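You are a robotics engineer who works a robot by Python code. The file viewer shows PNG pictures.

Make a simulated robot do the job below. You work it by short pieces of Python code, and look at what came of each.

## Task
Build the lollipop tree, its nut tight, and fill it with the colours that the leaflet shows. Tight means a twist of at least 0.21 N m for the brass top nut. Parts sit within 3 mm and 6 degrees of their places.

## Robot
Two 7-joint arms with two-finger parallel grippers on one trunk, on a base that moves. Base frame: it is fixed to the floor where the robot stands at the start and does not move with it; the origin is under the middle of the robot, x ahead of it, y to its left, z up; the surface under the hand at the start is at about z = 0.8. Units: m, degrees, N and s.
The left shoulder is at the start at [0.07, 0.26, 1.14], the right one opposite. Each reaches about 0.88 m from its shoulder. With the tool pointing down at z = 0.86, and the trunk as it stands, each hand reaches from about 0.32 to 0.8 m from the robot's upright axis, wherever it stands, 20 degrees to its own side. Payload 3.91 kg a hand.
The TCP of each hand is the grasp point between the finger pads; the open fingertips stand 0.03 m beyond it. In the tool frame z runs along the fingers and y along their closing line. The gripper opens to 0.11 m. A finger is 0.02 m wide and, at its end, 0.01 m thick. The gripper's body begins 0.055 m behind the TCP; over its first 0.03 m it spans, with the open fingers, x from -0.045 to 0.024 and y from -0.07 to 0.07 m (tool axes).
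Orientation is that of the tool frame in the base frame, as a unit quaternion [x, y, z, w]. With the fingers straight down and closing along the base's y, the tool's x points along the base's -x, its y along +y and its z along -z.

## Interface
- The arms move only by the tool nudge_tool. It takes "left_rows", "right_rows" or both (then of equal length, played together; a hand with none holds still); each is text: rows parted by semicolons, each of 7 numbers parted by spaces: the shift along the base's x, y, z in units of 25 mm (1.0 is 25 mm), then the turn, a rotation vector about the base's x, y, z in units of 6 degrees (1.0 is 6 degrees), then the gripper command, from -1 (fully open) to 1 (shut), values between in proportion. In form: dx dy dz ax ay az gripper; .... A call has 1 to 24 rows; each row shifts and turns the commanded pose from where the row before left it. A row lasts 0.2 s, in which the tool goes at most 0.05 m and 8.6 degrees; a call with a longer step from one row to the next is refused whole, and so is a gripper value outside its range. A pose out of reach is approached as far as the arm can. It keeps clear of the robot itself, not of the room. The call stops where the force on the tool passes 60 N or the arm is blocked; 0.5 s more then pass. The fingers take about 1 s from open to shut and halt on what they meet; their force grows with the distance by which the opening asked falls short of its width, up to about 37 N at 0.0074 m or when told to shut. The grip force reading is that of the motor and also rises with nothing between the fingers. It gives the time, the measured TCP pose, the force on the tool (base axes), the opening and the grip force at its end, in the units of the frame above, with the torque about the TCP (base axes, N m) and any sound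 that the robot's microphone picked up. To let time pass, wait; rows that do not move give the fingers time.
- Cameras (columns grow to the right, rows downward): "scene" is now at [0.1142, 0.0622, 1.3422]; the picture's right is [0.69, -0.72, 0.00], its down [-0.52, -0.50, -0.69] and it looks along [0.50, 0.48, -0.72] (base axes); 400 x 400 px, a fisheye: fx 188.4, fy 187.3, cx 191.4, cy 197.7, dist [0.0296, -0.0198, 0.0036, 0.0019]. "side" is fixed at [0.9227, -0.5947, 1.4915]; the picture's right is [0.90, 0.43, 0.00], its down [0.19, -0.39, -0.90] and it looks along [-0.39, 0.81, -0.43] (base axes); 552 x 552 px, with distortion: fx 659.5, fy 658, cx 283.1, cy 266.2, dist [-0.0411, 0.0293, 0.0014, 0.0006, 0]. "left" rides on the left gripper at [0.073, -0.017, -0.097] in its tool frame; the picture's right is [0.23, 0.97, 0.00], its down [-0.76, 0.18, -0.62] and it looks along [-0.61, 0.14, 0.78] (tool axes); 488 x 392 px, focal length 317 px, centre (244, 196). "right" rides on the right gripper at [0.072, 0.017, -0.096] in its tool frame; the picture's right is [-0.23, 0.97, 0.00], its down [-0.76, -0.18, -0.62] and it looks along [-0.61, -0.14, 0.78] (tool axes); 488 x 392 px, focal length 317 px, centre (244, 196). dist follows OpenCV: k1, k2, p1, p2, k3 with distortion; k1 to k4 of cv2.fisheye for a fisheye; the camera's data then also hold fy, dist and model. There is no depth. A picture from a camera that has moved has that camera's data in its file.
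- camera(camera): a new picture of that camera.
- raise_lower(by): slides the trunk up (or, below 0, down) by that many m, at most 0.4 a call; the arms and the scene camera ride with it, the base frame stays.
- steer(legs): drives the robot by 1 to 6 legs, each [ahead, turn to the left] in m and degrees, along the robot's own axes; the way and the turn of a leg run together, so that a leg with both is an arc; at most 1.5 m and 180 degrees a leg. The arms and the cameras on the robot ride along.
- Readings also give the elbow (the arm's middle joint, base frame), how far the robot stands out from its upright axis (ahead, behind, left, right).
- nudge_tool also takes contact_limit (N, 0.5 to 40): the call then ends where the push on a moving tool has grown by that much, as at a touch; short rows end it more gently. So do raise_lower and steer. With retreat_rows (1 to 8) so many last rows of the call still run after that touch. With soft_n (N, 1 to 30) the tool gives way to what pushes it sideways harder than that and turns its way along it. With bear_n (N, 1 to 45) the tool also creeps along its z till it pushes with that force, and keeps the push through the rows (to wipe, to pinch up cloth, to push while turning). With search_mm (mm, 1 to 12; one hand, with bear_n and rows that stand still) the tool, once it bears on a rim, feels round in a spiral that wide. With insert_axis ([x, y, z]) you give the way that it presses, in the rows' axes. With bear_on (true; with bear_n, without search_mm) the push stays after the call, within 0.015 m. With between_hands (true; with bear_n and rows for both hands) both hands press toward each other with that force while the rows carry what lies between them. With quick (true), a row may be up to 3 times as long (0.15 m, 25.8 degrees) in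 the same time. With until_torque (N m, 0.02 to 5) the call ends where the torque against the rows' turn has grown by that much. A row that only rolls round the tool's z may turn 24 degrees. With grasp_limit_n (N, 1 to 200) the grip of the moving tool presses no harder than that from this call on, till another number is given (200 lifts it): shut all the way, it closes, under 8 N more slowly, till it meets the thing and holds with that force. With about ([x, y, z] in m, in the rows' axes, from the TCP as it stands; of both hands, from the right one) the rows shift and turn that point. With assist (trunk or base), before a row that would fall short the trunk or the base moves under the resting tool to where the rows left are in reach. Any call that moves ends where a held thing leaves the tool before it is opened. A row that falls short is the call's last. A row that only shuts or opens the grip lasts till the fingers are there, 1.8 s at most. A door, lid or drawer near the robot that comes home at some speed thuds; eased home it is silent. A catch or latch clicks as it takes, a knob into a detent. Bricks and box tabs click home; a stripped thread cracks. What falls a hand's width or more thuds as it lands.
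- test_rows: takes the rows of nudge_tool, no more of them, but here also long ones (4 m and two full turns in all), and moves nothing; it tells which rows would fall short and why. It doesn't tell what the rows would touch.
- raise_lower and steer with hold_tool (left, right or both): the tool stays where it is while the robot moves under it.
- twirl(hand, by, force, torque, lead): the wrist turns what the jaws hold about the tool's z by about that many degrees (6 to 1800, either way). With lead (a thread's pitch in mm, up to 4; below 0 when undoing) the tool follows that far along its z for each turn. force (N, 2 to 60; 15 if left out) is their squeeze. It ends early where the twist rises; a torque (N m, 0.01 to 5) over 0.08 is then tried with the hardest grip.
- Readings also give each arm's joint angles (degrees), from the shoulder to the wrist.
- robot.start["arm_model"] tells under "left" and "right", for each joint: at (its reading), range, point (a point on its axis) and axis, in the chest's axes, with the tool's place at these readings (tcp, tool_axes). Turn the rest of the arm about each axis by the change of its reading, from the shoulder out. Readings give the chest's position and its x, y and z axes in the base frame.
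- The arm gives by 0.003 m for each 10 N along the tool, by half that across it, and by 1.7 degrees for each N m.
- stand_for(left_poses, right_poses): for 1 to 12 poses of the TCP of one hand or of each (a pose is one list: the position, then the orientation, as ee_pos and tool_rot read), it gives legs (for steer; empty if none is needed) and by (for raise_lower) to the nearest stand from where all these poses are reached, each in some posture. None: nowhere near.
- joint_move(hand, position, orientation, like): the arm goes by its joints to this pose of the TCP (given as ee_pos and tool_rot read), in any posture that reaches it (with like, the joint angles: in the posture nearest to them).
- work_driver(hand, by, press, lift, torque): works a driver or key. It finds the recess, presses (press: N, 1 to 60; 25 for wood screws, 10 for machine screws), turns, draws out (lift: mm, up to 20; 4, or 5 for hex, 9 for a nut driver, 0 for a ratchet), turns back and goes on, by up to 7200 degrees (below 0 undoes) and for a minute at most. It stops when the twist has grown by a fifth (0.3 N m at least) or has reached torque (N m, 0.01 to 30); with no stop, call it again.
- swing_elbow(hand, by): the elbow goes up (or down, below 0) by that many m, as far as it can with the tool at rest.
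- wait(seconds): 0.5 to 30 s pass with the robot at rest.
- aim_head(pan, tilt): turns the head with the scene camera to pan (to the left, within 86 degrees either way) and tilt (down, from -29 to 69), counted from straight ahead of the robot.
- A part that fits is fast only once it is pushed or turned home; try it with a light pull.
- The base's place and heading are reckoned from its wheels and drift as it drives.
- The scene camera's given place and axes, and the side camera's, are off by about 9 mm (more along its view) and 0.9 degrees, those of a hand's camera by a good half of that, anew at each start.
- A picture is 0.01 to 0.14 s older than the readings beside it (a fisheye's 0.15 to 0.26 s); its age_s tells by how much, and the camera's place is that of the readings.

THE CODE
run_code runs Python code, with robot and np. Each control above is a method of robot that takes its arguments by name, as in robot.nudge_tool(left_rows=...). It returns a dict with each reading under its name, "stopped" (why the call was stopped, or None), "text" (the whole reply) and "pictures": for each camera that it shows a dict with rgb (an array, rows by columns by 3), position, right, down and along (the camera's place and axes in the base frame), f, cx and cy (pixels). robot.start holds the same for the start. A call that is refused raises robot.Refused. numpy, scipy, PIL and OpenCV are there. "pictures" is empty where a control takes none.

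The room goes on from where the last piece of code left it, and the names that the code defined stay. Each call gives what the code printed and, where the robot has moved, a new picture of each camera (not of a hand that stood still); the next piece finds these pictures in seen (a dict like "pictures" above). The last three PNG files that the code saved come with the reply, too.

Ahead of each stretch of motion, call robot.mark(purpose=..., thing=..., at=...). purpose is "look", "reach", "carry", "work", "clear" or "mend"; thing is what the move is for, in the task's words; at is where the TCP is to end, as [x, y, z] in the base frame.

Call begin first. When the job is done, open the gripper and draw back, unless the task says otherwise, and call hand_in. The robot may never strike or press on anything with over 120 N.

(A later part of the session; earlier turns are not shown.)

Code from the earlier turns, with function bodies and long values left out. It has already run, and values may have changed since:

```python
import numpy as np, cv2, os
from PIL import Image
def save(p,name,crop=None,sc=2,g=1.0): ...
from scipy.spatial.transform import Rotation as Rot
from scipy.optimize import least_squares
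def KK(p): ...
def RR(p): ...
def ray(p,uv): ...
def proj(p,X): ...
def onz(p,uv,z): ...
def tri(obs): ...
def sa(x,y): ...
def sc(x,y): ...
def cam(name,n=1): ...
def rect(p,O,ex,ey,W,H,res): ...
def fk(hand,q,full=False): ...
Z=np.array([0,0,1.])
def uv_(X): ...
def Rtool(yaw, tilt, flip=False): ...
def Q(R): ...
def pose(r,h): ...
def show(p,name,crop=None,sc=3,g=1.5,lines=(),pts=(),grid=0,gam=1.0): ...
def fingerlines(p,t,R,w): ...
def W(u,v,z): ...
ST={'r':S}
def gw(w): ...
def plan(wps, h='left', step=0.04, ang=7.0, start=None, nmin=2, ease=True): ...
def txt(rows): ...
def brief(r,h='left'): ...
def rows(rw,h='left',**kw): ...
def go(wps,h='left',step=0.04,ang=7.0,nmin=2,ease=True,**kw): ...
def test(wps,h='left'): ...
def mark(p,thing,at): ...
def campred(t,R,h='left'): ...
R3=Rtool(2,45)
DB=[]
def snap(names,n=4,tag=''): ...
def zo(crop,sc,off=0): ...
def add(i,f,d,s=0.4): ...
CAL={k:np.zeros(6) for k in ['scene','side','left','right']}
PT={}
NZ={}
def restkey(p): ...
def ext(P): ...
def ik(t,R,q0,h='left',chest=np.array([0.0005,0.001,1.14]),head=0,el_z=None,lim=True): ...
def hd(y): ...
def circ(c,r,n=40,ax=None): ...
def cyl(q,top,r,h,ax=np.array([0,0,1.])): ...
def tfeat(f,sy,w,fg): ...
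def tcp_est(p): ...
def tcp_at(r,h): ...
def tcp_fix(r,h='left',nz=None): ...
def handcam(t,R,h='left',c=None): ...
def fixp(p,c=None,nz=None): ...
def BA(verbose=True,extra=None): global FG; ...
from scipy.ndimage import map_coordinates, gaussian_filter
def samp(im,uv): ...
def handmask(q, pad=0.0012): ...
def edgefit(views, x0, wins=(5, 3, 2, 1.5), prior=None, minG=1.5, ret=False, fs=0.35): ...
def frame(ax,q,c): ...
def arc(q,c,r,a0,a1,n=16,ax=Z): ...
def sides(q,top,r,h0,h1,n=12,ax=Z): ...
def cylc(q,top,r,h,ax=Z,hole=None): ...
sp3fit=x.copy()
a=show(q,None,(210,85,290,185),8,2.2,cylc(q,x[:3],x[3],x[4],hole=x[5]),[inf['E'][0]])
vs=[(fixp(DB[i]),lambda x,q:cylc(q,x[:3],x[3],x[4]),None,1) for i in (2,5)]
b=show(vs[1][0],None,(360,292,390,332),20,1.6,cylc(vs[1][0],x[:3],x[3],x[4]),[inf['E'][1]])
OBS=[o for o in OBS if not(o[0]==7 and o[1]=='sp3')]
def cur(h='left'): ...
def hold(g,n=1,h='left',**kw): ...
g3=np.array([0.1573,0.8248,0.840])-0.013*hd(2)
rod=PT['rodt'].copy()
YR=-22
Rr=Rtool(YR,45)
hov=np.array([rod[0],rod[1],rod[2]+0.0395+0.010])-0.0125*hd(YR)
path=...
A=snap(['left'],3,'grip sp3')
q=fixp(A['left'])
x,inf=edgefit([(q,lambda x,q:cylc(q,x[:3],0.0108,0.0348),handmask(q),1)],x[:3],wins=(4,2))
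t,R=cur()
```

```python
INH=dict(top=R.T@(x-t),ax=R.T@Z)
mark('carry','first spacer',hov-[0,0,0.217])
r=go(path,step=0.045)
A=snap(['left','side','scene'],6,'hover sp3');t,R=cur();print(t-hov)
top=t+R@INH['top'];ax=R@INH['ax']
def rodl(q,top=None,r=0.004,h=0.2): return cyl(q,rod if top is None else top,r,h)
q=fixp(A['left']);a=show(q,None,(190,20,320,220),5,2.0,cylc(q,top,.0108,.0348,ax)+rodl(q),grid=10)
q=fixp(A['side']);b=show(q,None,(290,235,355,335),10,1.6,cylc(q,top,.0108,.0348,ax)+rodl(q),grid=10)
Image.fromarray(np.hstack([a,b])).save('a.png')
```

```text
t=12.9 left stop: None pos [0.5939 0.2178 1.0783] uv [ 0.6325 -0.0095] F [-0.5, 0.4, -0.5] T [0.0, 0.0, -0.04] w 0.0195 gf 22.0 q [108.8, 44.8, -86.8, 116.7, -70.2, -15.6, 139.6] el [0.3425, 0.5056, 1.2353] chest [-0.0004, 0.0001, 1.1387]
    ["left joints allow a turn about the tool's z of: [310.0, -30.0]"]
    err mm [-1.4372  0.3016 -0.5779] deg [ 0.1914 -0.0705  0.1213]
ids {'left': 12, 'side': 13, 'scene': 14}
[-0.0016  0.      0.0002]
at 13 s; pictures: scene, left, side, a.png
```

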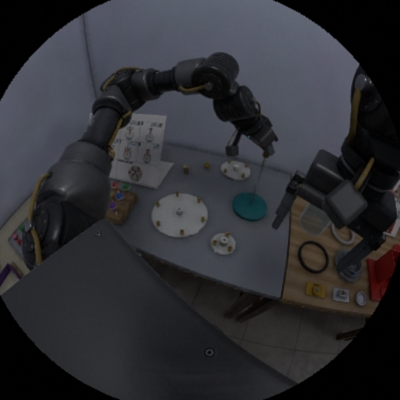

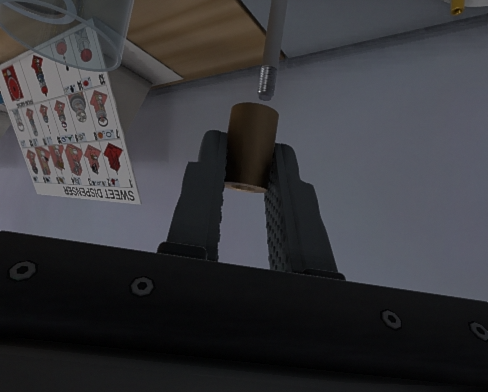

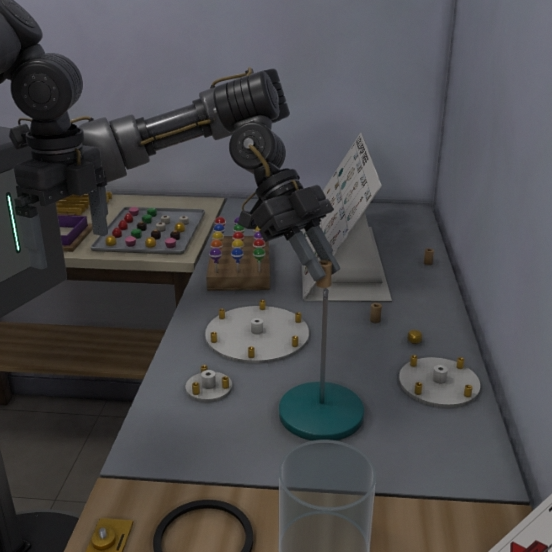

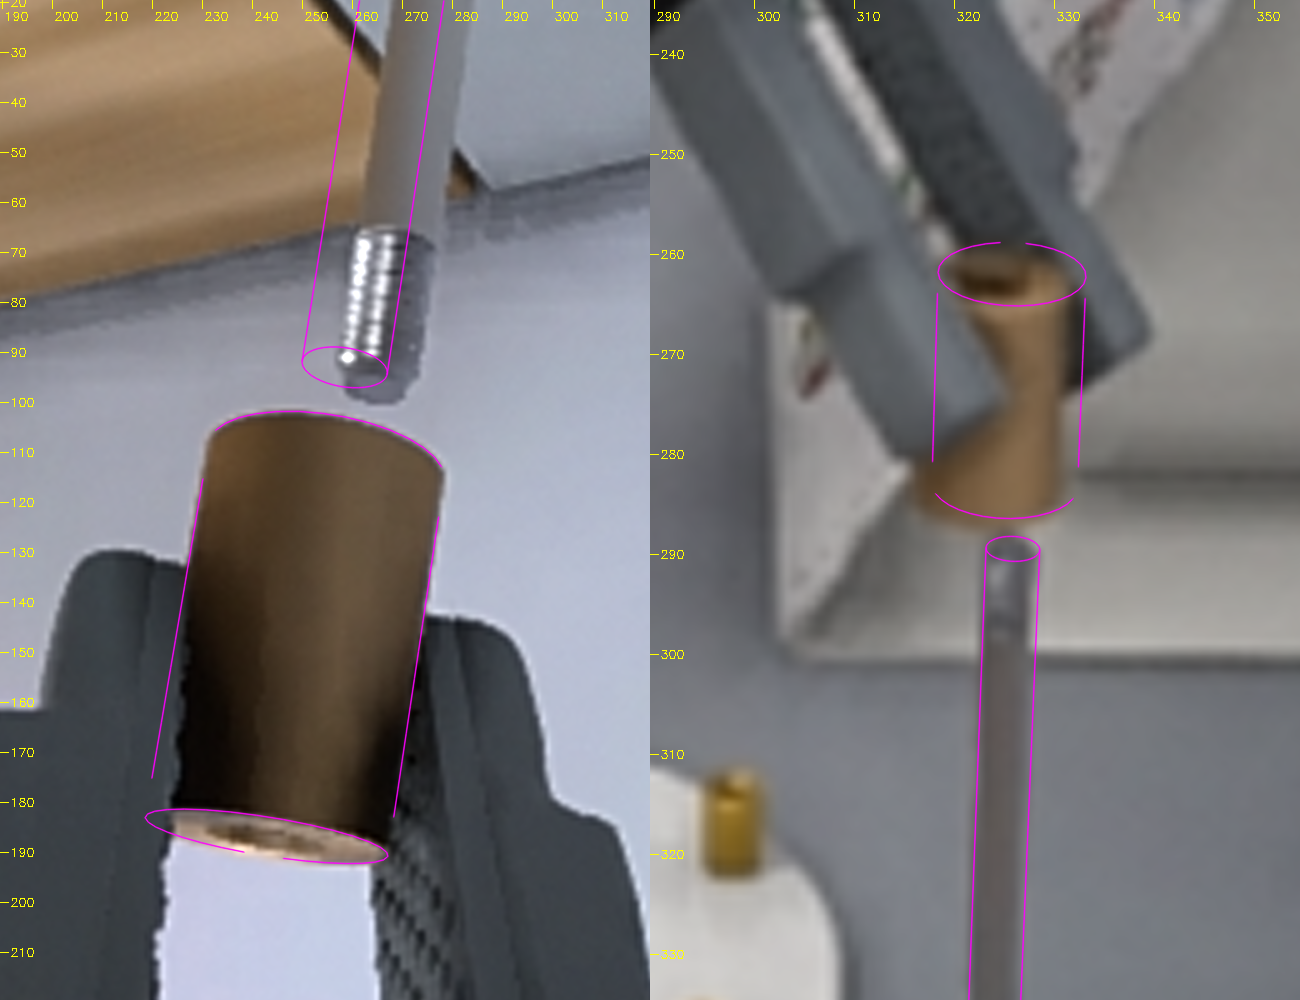

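```python
ql,qs,qc=fixp(A['left']),fixp(A['side']),fixp(A['scene'])
def rodfit(ql,qs,x0,h0=0.016,h1=0.07,hs=(0.02,0.12),maskl=None):
    x,inf=edgefit([(ql,lambda x,q:sides(q,np.r_[x[:2],1.03],x[2],h0,h1,30),maskl,1),(qs,lambda x,q:sides(q,np.r_[x[:2],1.03],x[2],hs[0],hs[1],40),None,1)],[x0[0],x0[1],0.004],wins=(7,4,2,1.5))
    return x,inf
xr,inf=rodfit(ql,qs,[0.606,0.2155]);print(xr,inf['n'],inf['mad'],inf['sd'])
# spacer as the side camera sees it (shift along its right and down)
xs,inf2=edgefit([(qs,lambda x,q:sides(q,top+x[0]*q['right']+x[1]*Z,.0108,0.029,0.034,6,ax)+[arc(q,top+x[0]*q['right']+x[1]*Z-0.0348*ax,.0108,-80,80,20,ax)],None,1)],[-0.0025,-0.001],wins=(3,2))
print('side sees spacer shifted',xs,inf2['mad'])
a=show(ql,None,(190,0,320,200),5,2.0,cylc(ql,top,.0108,.0348,ax)+cyl(ql,np.r_[xr[:2],1.031],xr[2],.08),[inf['E'][0]],grid=10)
b=show(qs,None,(290,235,355,335),10,1.6,cylc(qs,top+xs[0]*qs['right']+xs[1]*Z,.0108,.0348,ax)+cyl(qs,np.r_[xr[:2],1.031],xr[2],.2),[inf['E'][1],inf2['E'][0]],grid=10)
Image.fromarray(np.hstack([a,b])).save('a.png')
bot=top-0.0348*ax;print('bottom',bot,'ax',ax)
def reloff(ql,qs,rodxy,held,shift):
    # offset held->rod from two lateral readings
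    dl=frame(Z,ql,np.r_[rodxy,1.03])[0][:2];ds=frame(Z,qs,np.r_[rodxy,1.03])[0][:2]
    return np.linalg.solve(np.array([dl,ds]),[dl@(rodxy-held[:2]),ds@(rodxy-(held+shift*qs['right'])[:2])])
off=reloff(ql,qs,xr[:2],bot,xs[0]);print('move by',off)
show(qc,'b.png',(235,125,295,185),14,2,cylc(qc,top,.0108,.0348,ax)+cyl(qc,np.r_[xr[:2],1.031],xr[2],.2))
```

```text
[0.6049 0.2164 0.0038] [33, 80] 0.10336537688327771 [0.0001 0.0001 0.    ]
side sees spacer shifted [-0.0026 -0.0017] 0.10261737959785938
bottom [0.6052 0.213  1.0397] ax [-0.0029 -0.0032  1.    ]
move by [0.0028 0.0027]
at 13 s; pictures: a.png, b.png
```

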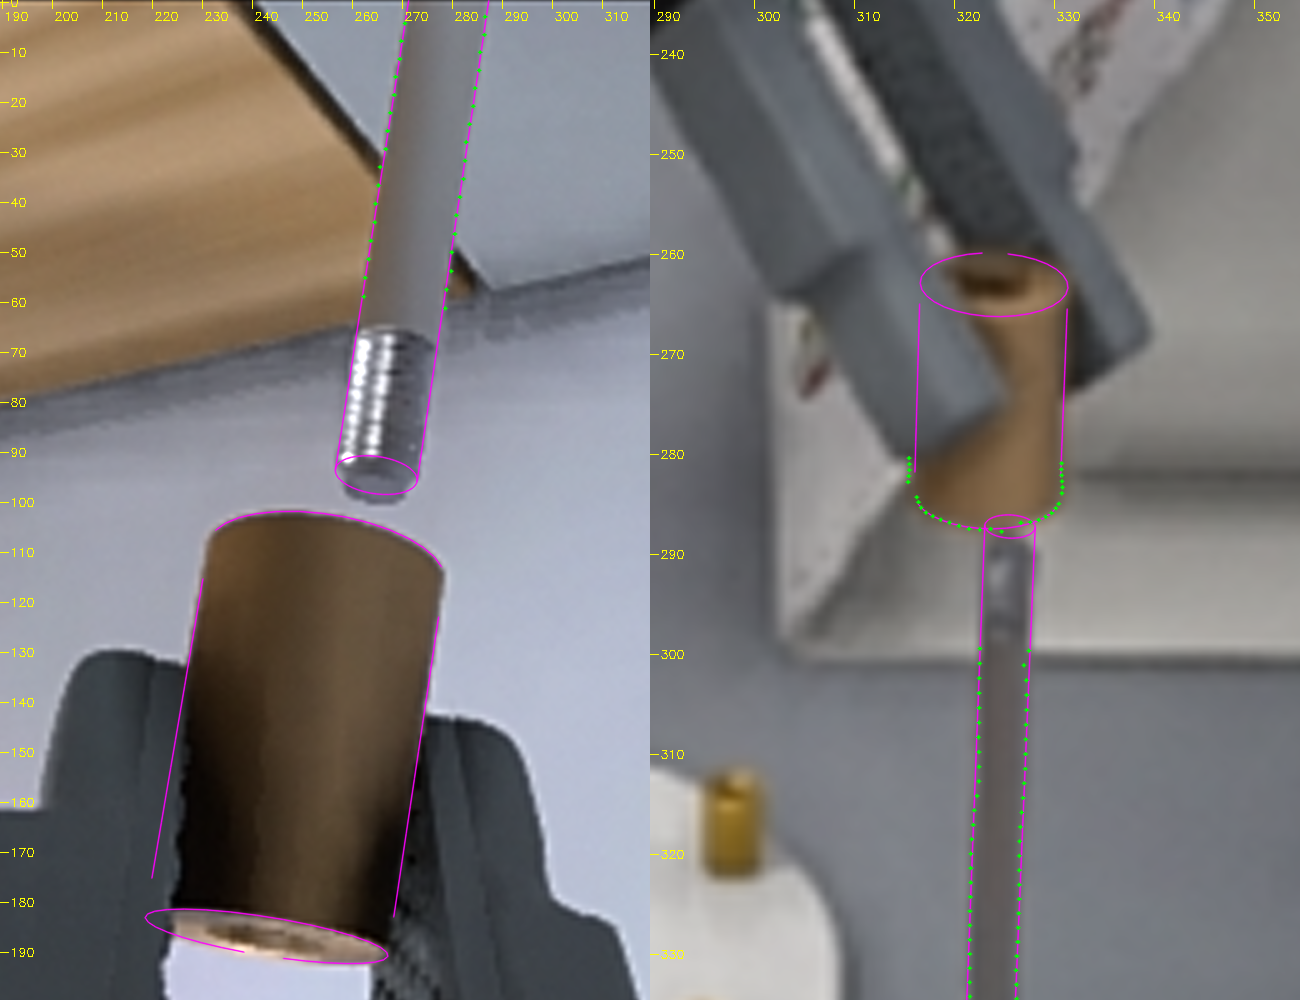

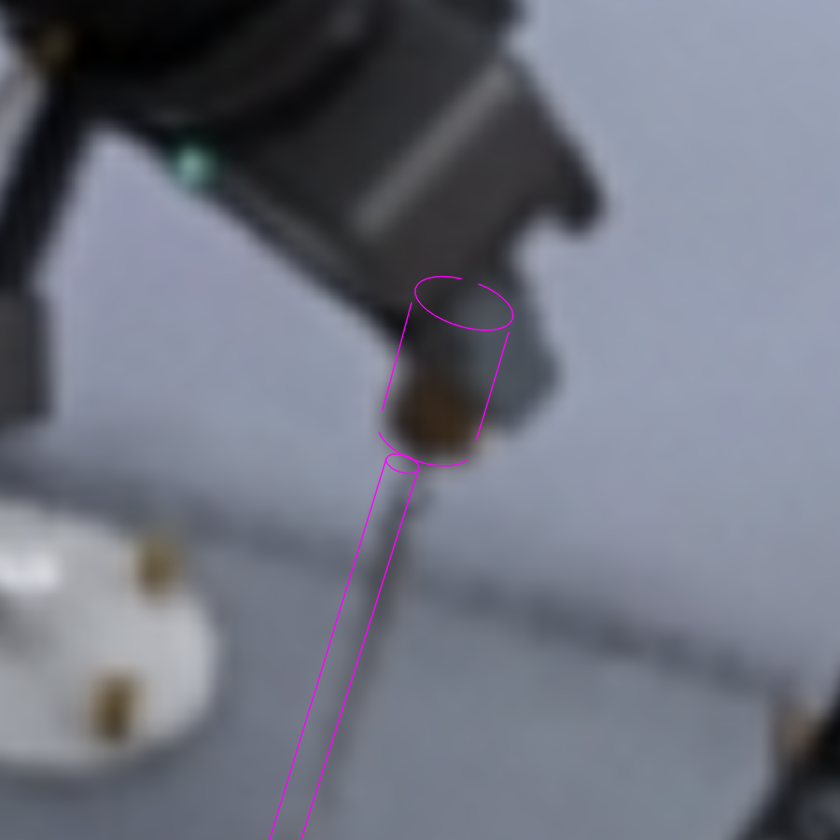

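```python
t,R=cur()
rw=np.array([[off[0],off[1],-0.002,0,0,0,1],[0,0,-0.002,0,0,0,1]]+[[0,0,-0.004,0,0,0,1]]*4);rw[:,:3]/=0.025
r=rows(rw,contact_limit=3)
def look(tag,n=4,crop=(190,0,320,200),cs=(290,235,355,335),gl=2.0,names=('left','side')):
    A=snap(names,n,tag)
    a=show(A['left'],None,crop,1000/(crop[3]-crop[1]),gl,grid=10);b=show(A['side'],None,cs,1000/(cs[3]-cs[1]),1.6,grid=10)
    h=min(a.shape[0],b.shape[0]);Image.fromarray(np.hstack([a[:h],b[:h]])).save('a.png');return A
A=look('sp3 on tip');print(cur()[0]-t)
xr2,inf=rodfit(fixp(A['left']),fixp(A['side']),xr[:2],0.02,0.07,(0.03,0.15));t,R=cur();print(xr2,t+R@INH['top']-0.0348*R@INH['ax'])
```

```text
t=14.5 left stop: None pos [0.5979 0.2192 1.0602] uv [ 0.6367 -0.0096] F [-0.4, -0.6, -0.1] T [0.04, -0.01, 0.02] w 0.0195 gf 22.5 q [106.3, 45.4, -87.2, 116.7, -68.6, -17.8, 138.0] el [0.3443, 0.5061, 1.2231] chest [-0.0004, 0.0001, 1.1387]
    ["left joints allow a turn about the tool's z of: [310.0, -30.0]"]
ids {'left': 15, 'side': 16}
[ 0.0042  0.0013 -0.0188]
[0.6053 0.2154 0.0038] [0.6094 0.2143 1.0209]
at 15 s; pictures: scene, left, side, a.png
```

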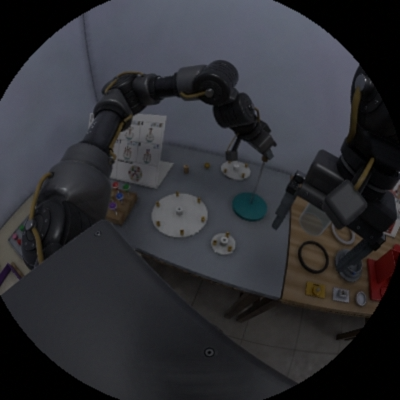

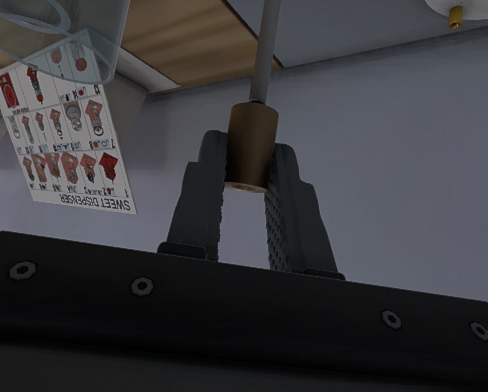

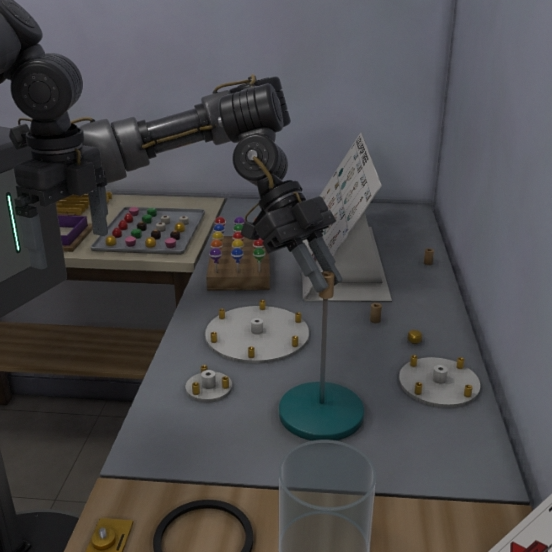

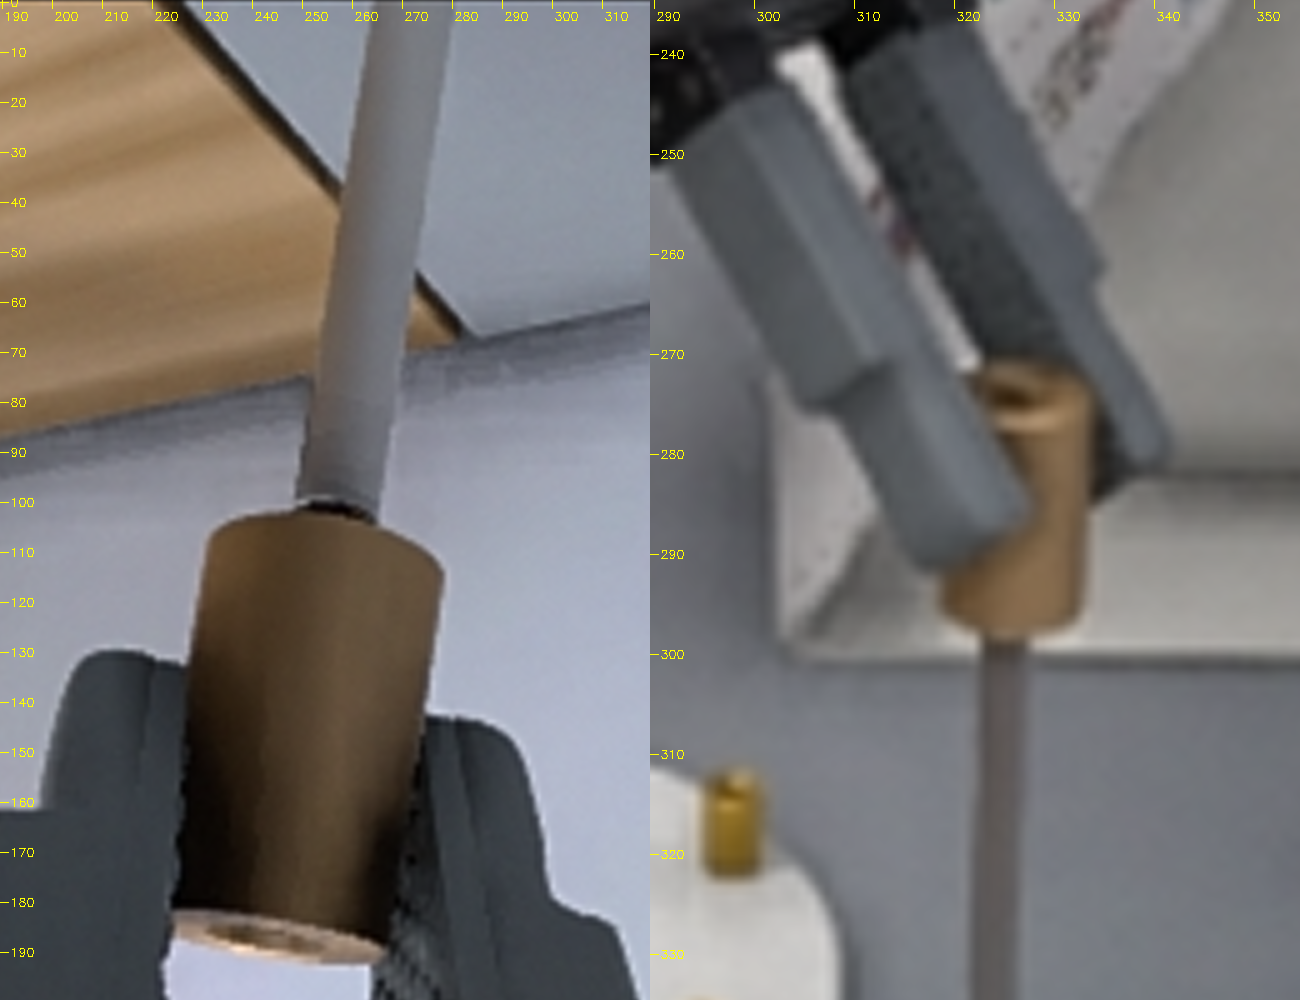

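```python
t,R=cur()
dz=-np.array([.008,.014,.02,.024,.024,.024,.024,.024,.018,.011]);print(dz.sum())
rw=np.zeros((len(dz),7));rw[:,2]=dz/0.025;rw[:,6]=1;rw[0,:2]=np.array([-0.0013,0.0003])/0.025
r=rows(rw,soft_n=2)
A=look('sp3 low',cs=(270,300,370,430));t,R=cur();print(t+R@INH['top']-0.0348*R@INH['ax'],Rot.from_matrix(R@Rr.T).as_rotvec(degrees=True))
```

```text
-0.191
t=17.0 left stop: None pos [0.5984 0.2203 0.8682] uv [ 0.6376 -0.0088] F [0.0, 0.2, -0.3] T [-0.01, 0.02, 0.0] w 0.0195 gf 22.2 q [79.5, 47.7, -90.7, 114.2, -45.6, -37.4, 117.1] el [0.3428, 0.5202, 1.0901] chest [-0.0004, 0.0001, 1.1387]
    ["left joints allow a turn about the tool's z of: [300.0, -60.0]"]
ids {'left': 17, 'side': 18}
[0.6094 0.2154 0.8299] [ 0.1676 -0.0139  0.0328]
at 17 s; pictures: scene, left, side, a.png
```

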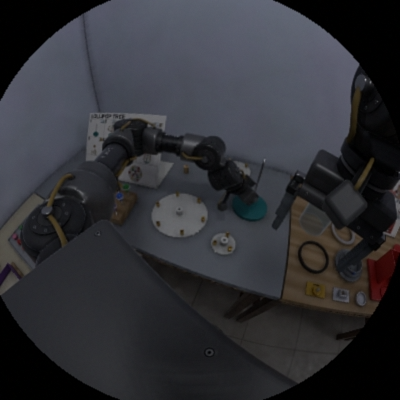

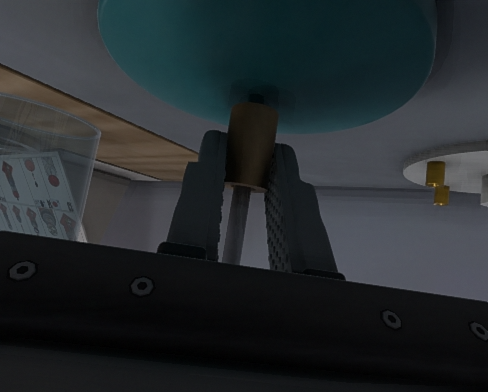

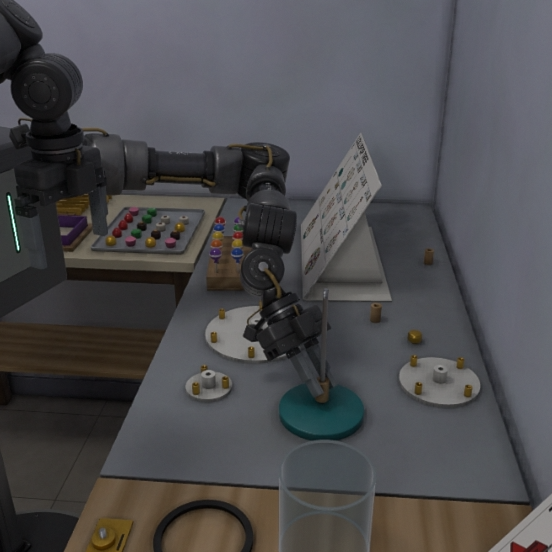

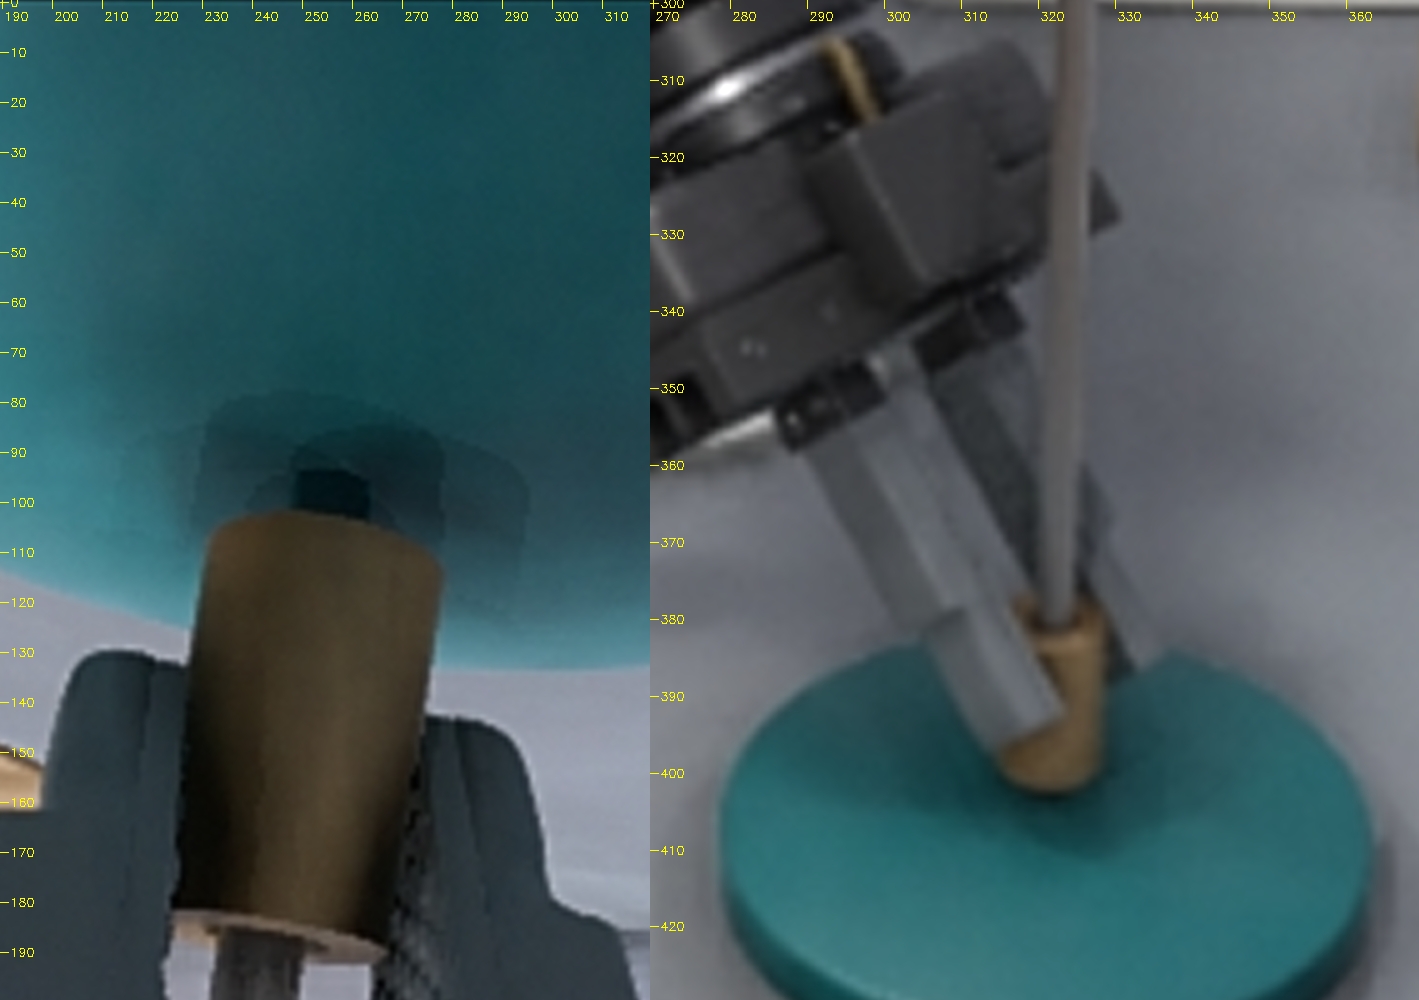

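```python
rw=np.zeros((6,7));rw[:,2]=-0.002/0.025;rw[:,6]=1
r=rows(rw,contact_limit=3);t,R=cur();print('bottom',t+R@INH['top']-0.0348*R@INH['ax'])
_tf=tfeat
def tfeat(f,sy,w,fg):
    if '|' in f: return np.array([float(a) for a in f.split('|')])
    return _tf(f,sy,w,fg)
pb=INH['top']-0.0348*INH['ax'];nm='@left,0,%.5f|%.5f|%.5f'%tuple(pb)
for i in (13,16,18):
    q=fixp(DB[i]);t_,R_=tcp_fix(q['r']);b=t_+R_@pb;ax=R_@INH['ax']
    xs,inf2=edgefit([(q,lambda x,q:sides(q,b+x[0]*q['right']+x[1]*Z,.0108,-0.005,-0.001,6,ax)+[arc(q,b+x[0]*q['right']+x[1]*Z,.0108,-80,80,20,ax)],None,1)],[-0.002,-0.001],wins=(3,2))
    print(i,xs,inf2['mad']);OBS.append((i,nm,proj(q,b+xs[0]*q['right']+xs[1]*Z),0.25))
OBS=[o for o in OBS if o[1]!='rodt']
# thread's lower end in the hand and side pictures, rod foot in the hand picture
OBS.append((12,'rodt',np.array([264.6,96.3]),0.5));OBS.append((5,'rodt',np.array([325.4,288.8]),0.4));OBS.append((6,'rodt',np.array([264.0,158.6]),0.6))
OBS.append((17,'rodb',np.array([255.6,97.3]),0.6))
BA(extra=ext)
for k in ['sp3','sp1','rodt','rodb','bh','mh','sh','nut','L42','L00']: print(k,PT[k])
```

```text
t=18.7 left stop: stopped in row 6 (left hand): the force on the tool changed by as much as was asked; the commanded pose now lies on the row's line, as far along as the tool got pos [0.5961 0.2196 0.861 ] uv [ 0.6352 -0.0086] F [0.4, -1.2, 0.3] T [-0.03, 0.02, -0.01] w 0.0195 gf 22.0 q [78.3, 47.7, -90.7, 113.7, -44.3, -37.9, 115.8] el [0.3412, 0.5183, 1.0845] chest [-0.0007, 0.0, 1.1386]
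    ["left joints allow a turn about the tool's z of: [300.0, -60.0]", "stopped in row 6 (left hand): the force on the tool changed by as much as was asked; the commanded pose now lies on the row's line, as far along as the tool got"]
bottom [0.6076 0.215  0.8216]
13 [-0.0025 -0.0017] 0.1212958219760491
16 [-0.0026 -0.0007] 0.09036354286871992
18 [-0.0034 -0.0016] 0.10240161814016419
rms 0.5336956250864489 FG [ 0.0097  0.0012  0.0298  0.0101  0.0147  0.0005  0.024  -0.0646  0.0253  0.046 ]
[(1, '@right,1,B', [-1.7, 0.6])]
scene [3.1194 3.8734 1.032 ] [-0.1274 -0.6514 -0.1527]
side [ 3.7629  2.8908 -5.3811] [ 0.213  -0.0584  0.4169]
left [ 0.1736 -0.7607 -4.0158] [-0.273   0.6307 -0.3621]
right [ -3.3362   0.7049 -14.8635] [0.02   0.2198 0.0326]
('left', 0.0) [0.0382 0.5687 0.0232] [0.0192 0.0167 0.0191]
('left', 2.6) [-0.1669 -0.0529 -0.2376] [-0.0053  0.0206  0.0052]
('left', 4.8) [0.1958 0.089  0.6088] [-0.0138 -0.0188  0.0082]
('left', 12.9) [ 0.0563 -0.8107 -0.0049] [-0.0048 -0.0006 -0.0015]
('left', 14.5) [-0.2596  0.0318  0.2316] [ 0.      0.0012 -0.0001]
('left', 17.0) [-0.6878 -0.3274 -0.7029] [-0.0013  0.0049 -0.001 ]
('right', 0.0) [0.8271 0.4889 0.0975] [ 0.0111 -0.0187 -0.0095]
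sp3 [0.1575 0.8249 0.8357]
sp1 [0.5911 0.5403 0.8357]
rodt [0.6084 0.2147 1.0303]
rodb [0.6087 0.2144 0.8219]
bh [0.3992 0.3851 0.8299]
mh [0.7626 0.3841 0.83  ]
sh [0.4074 0.1909 0.8299]
nut [0.6863 0.4966 0.8118]
L42 [0.2192 0.7359 0.881 ]
L00 [0.2217 0.5252 0.8811]
at 19 s; pictures: scene, left, side
```

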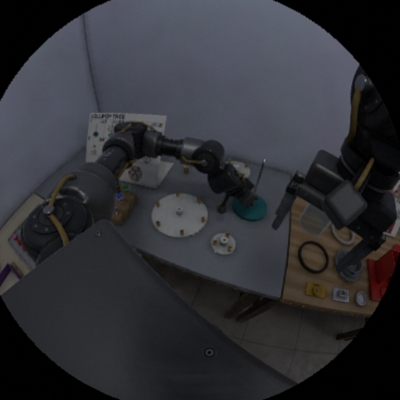

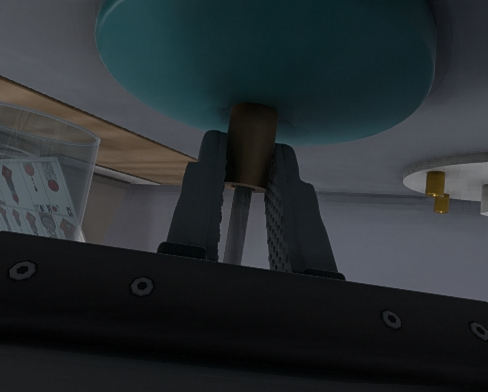

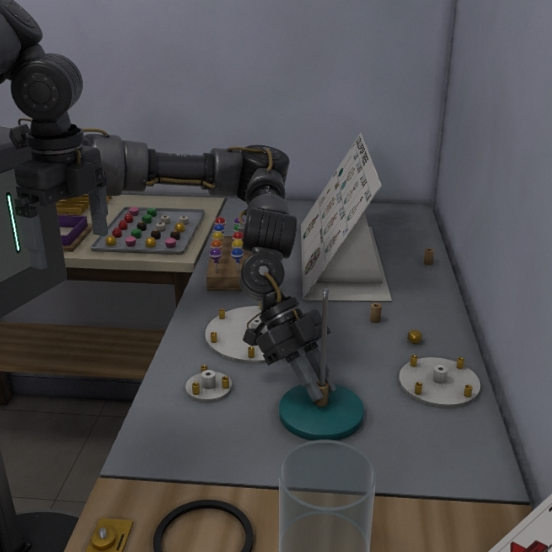

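```python
PL={}
def platec(q,c,Rp,zs,th,zh,rh,hub=True):
    L=[arc(q,np.r_[c[:2],zs],Rp,-178,178,70)]
    if hub: L+=cylc(q,np.r_[c[:2],zh],rh,zh-zs)
    return L
for nm_,key,Rp,ids in [('big','bh',0.102,(2,5,6)),('mid','mh',0.071,(5,6)),('small','sh',0.042,(3,5,6))]:
    vs=[(fixp(DB[i]),lambda x,q:platec(q,x[:2],x[2],x[3],0,x[4],x[5],q['name']!='scene'),handmask(fixp(DB[i])) if i in(2,3) else None,0.4 if i==6 else 1) for i in ids]
    x,inf=edgefit(vs,[*PT[key][:2],Rp,0.809,0.830,0.012],wins=(4,2,1.5));print(nm_,x,inf['n'],inf['mad']);PL[nm_]=x
q=fixp(DB[5]);L=[]
for x in PL.values(): L+=platec(q,x[:2],x[2],x[3],0,x[4],x[5])
show(q,'a.png',(180,290,490,420),5,1.4,L)
for c,ks in [('bh',['ba','bb','bc','bd','be','bf']),('mh',['m1','m2','m3','m4']),('sh',['s1','s2','s3'])]:
    d=np.array([PT[k]-PT[c] for k in ks]);print(c,np.hypot(d[:,0],d[:,1]),np.degrees(np.arctan2(d[:,1],d[:,0])),d[:,2].mean()+PT[c][2])
t,R=cur();bh=PL['big'];gb=np.array([bh[0],bh[1],0.841])-0.013*hd(YR)
pre=gb-0.012*hd(YR)+[0,0,0.035]
path=[(t-0.04*hd(YR)+[0,0,0.012],Rr),((t+pre)/2+[0,0,0.04]-0.01*hd(YR),Rr),(pre,Rr)]
test(path+[(gb,Rr),(gb+[0,0,0.05],Rr),(W(0.55,0.2,1.0),Rr),(W(0.6,0.13,1.09),Rr),(hov,Rr)])
```

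```text
big [0.3993 0.3851 0.1023 0.8069 0.8299 0.012 ] [98, 126, 67] 0.09740637055242281
mid [0.7628 0.3838 0.0704 0.807  0.8301 0.012 ] [127, 63] 0.08572655608121676
small [0.4076 0.191  0.0402 0.8068 0.8299 0.012 ] [130, 127, 65] 0.15652890857656163
bh [0.0903 0.0897 0.0901 0.0898 0.0903 0.0894] [ 110.8801   50.9353   -8.9247  -69.0418 -128.3824  171.5026] 0.8254339843422708
mh [0.0588 0.0588 0.0596 0.0584] [ 156.34     66.142   -24.32   -114.0012] 0.8254909940733918
sh [0.0299 0.0302 0.0305] [ 136.8531   15.129  -104.0776] 0.8255022564956302
every row is in reach
at 19 s; pictures: scene, side, a.png
```

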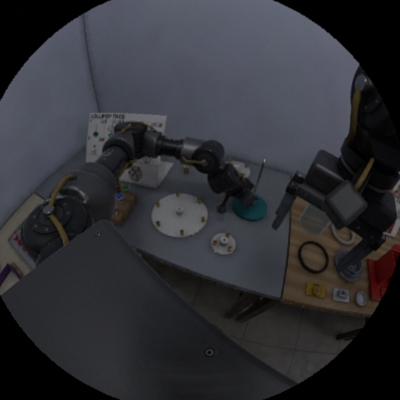

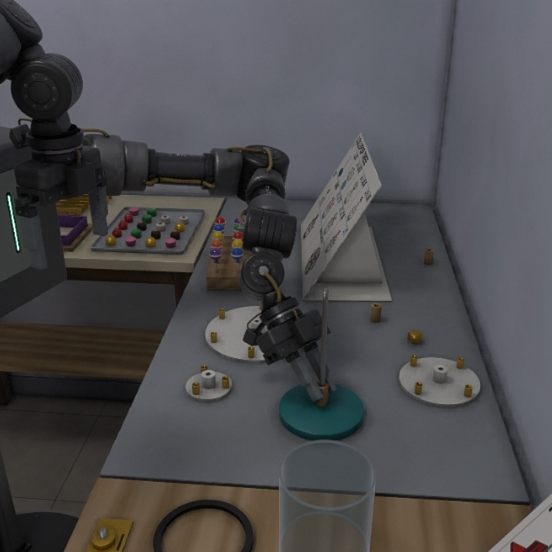

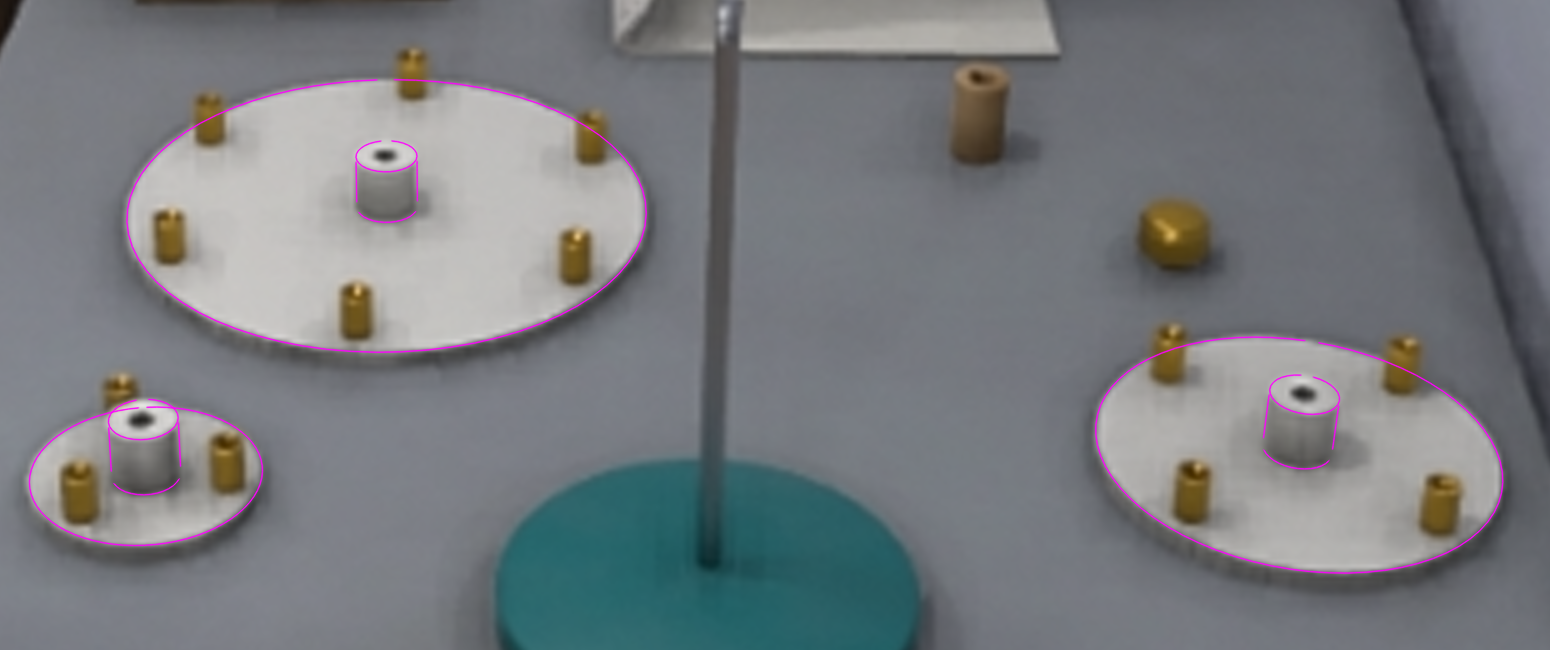

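```python
gb=np.array([bh[0],bh[1],0.839])-0.013*hd(YR);pre=gb-0.012*hd(YR)+[0,0,0.032]
mark('clear','first spacer',t-0.04*hd(YR)+[0,0,0.012])
r=hold(gw(0.046),1)
mark('reach','large plate',gb)
t,R=cur()
r=go([(t-0.04*hd(YR)+[0,0,0.012],Rr),((t+pre)/2+[0,0,0.035]-0.01*hd(YR),Rr),(pre,Rr)])
A=snap(['left','side'],4,'pre big');q=fixp(A['left'])
x,inf=edgefit([(q,lambda x,q:cylc(q,x[:3],0.012,0.023)+[arc(q,x[:3]-[0,0,.023],bh[2],-178,178,90)],handmask(q),1)],[bh[0],bh[1],0.83],wins=(6,3,2));print(x,inf['n'],inf['mad'],inf['sd'])
show(q,'a.png',(0,0,488,280),3,2,cylc(q,x,.012,.023)+[arc(q,x[:3]-[0,0,.023],bh[2],-178,178,90)],[inf['E'][0]],grid=20)
```

```text
t=19.5 left stop: None pos [0.5962 0.2198 0.8608] uv [ 0.6354 -0.0085] F [0.9, 0.0, -0.5] T [-0.01, 0.02, 0.0] w 0.0456 gf 0.1 q [78.3, 47.7, -90.7, 113.7, -44.2, -37.9, 115.7] el [0.3411, 0.52, 1.0785] chest [-0.0005, 0.0, 1.1387]
    ["left joints allow a turn about the tool's z of: [300.0, -60.0]"]
t=21.8 left stop: None pos [0.3765 0.396  0.8728] uv [0.4934 0.2348] F [-0.4, 0.5, 0.0] T [-0.02, -0.03, -0.01] w 0.0456 gf 0.0 q [65.3, 97.0, -93.9, 142.0, -20.4, -27.6, 88.2] el [0.0568, 0.6387, 1.1445] chest [-0.0007, 0.0002, 1.1387]
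    ["left joints allow a turn about the tool's z of: [260.0, -80.0]"]
    err mm [0.4034 1.4926 1.8   ] deg [ 0.2774 -0.0872 -0.0865]
ids {'left': 19, 'side': 20}
[0.3993 0.386  0.8299] [113] 0.158412916029252 [0.0002 0.0001 0.0001]
at 22 s; pictures: scene, left, side, a.png
```

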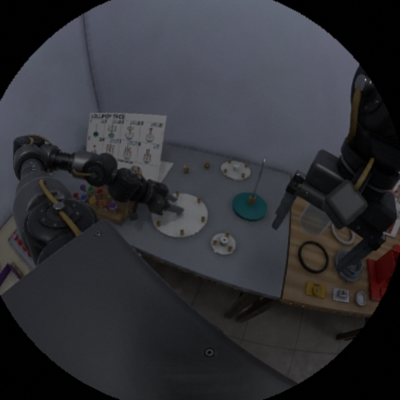

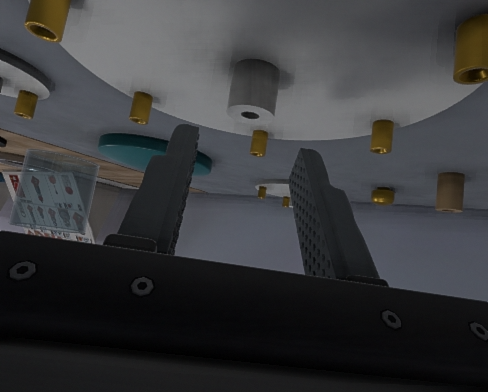

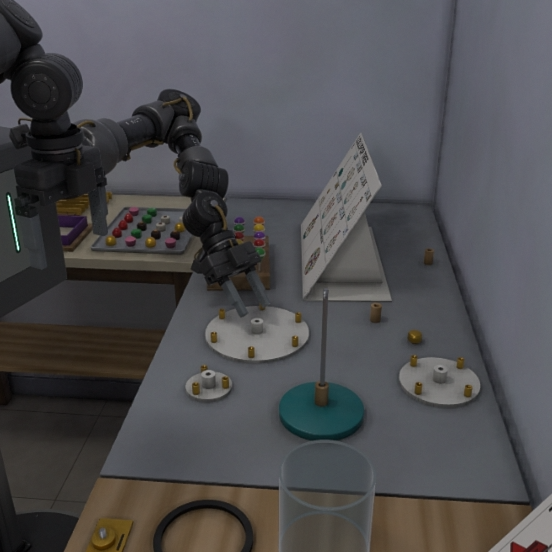

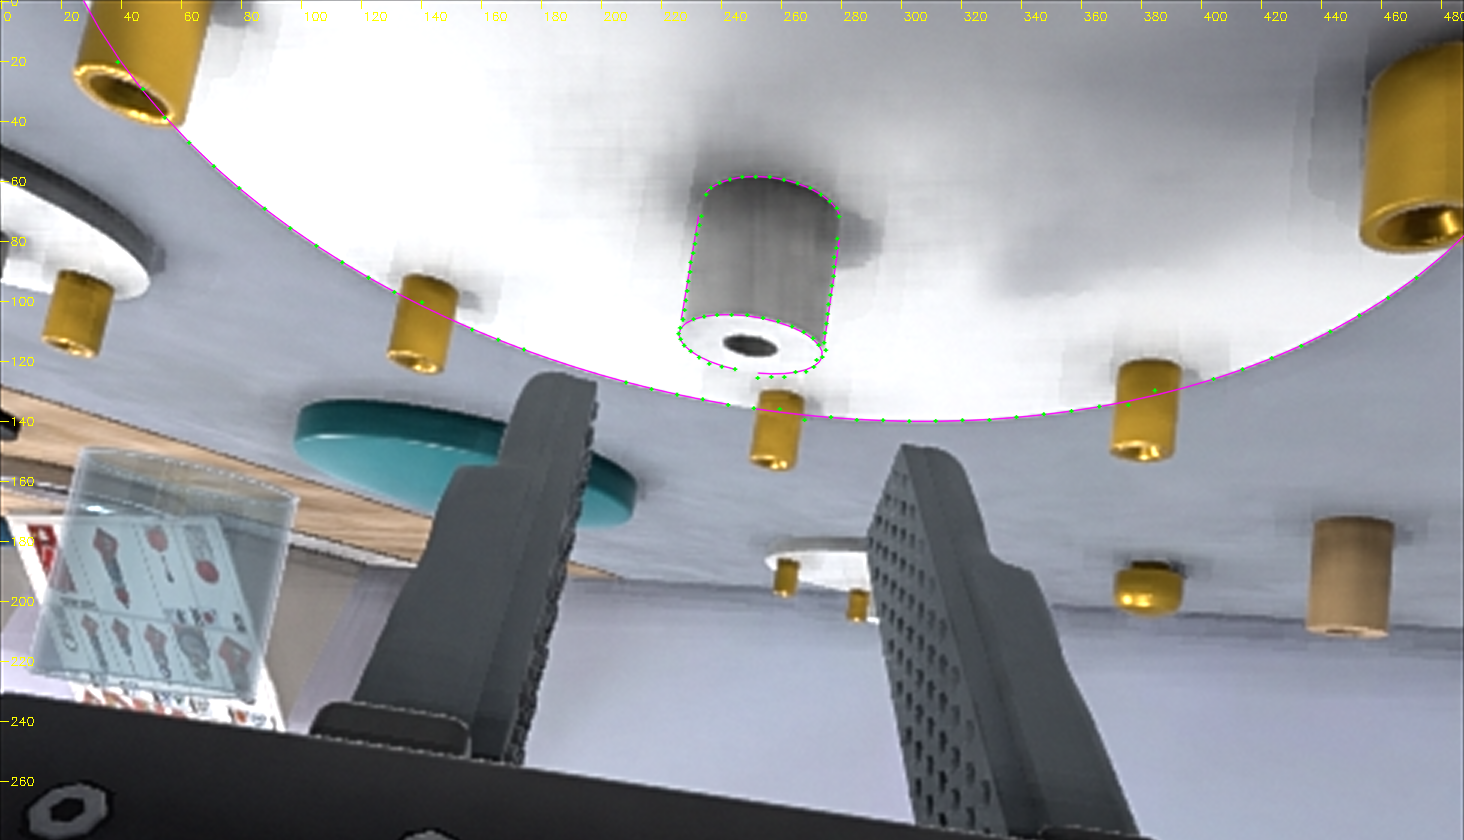

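```python
add(19,zo((0,0),3),dict(bh=(750,345),bd=(415,360),bc=(773,462),bb=(1142,452),be=(129,95),sp1=(1347,631),s2=(70,348),m4=(785,594),m3=(857,619)),0.5)
BA(False,ext);print(CAL['left'][:3]*1000,np.degrees(CAL['left'][3:]),NZ[('left',ST['r']['clock'])])
q=fixp(DB[19])
x,inf=edgefit([(q,lambda x,q:cylc(q,x[:3],0.012,0.023)+[arc(q,x[:3]-[0,0,.023],bh[2],-178,178,90)],handmask(q),1)],[bh[0],bh[1],0.83],wins=(6,3,2));print(x)
gb=np.array([x[0],x[1],x[2]+0.009])-0.013*hd(YR)
r=go([(gb+[0,0,0.012]-0.002*hd(YR),Rr),(gb,Rr,gw(0.04))],step=0.012)
A=snap(['left'],3,'at big');q=fixp(A['left']);t,R=cur()
x,inf=edgefit([(q,lambda x,q:cylc(q,x[:3],0.012,0.023)+[arc(q,x[:3]-[0,0,.023],bh[2],-178,178,90)],handmask(q),1)],x,wins=(6,3,2));print(x,inf['n'],inf['mad'],'rel',(x-t)@np.array([hd(YR),hd(YR+90),Z]).T)
show(q,'a.png',(0,0,488,280),3,2,cylc(q,x,.012,.023)+[arc(q,x[:3]-[0,0,.023],bh[2],-178,178,90)],[inf['E'][0]],grid=20)
```

```text
[ 0.1427 -0.8369 -3.7306] [-0.2765  0.6216 -0.3627] [ 0.0002 -0.0005  0.0003 -0.0001 -0.0002  0.0002]
[0.3998 0.3854 0.83  ]
t=23.1 left stop: None pos [0.3888 0.3876 0.8368] uv [0.5019 0.2225] F [0.3, -0.8, 0.3] T [0.01, 0.0, -0.04] w 0.0394 gf 0.0 q [61.3, 91.7, -98.4, 137.9, -11.3, -30.1, 82.2] el [0.0856, 0.6413, 1.1256] chest [-0.0006, 0.0001, 1.1387]
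    ["left joints allow a turn about the tool's z of: [250.0, -90.0]"]
    err mm [ 1.0575 -2.6971 -2.236 ] deg [-0.0165 -0.03    0.0352]
ids {'left': 21}
[0.3999 0.3853 0.8297] [101] 0.15907346515993598 rel [ 0.0114  0.0014 -0.0079]
at 23 s; pictures: scene, left, side, a.png
```

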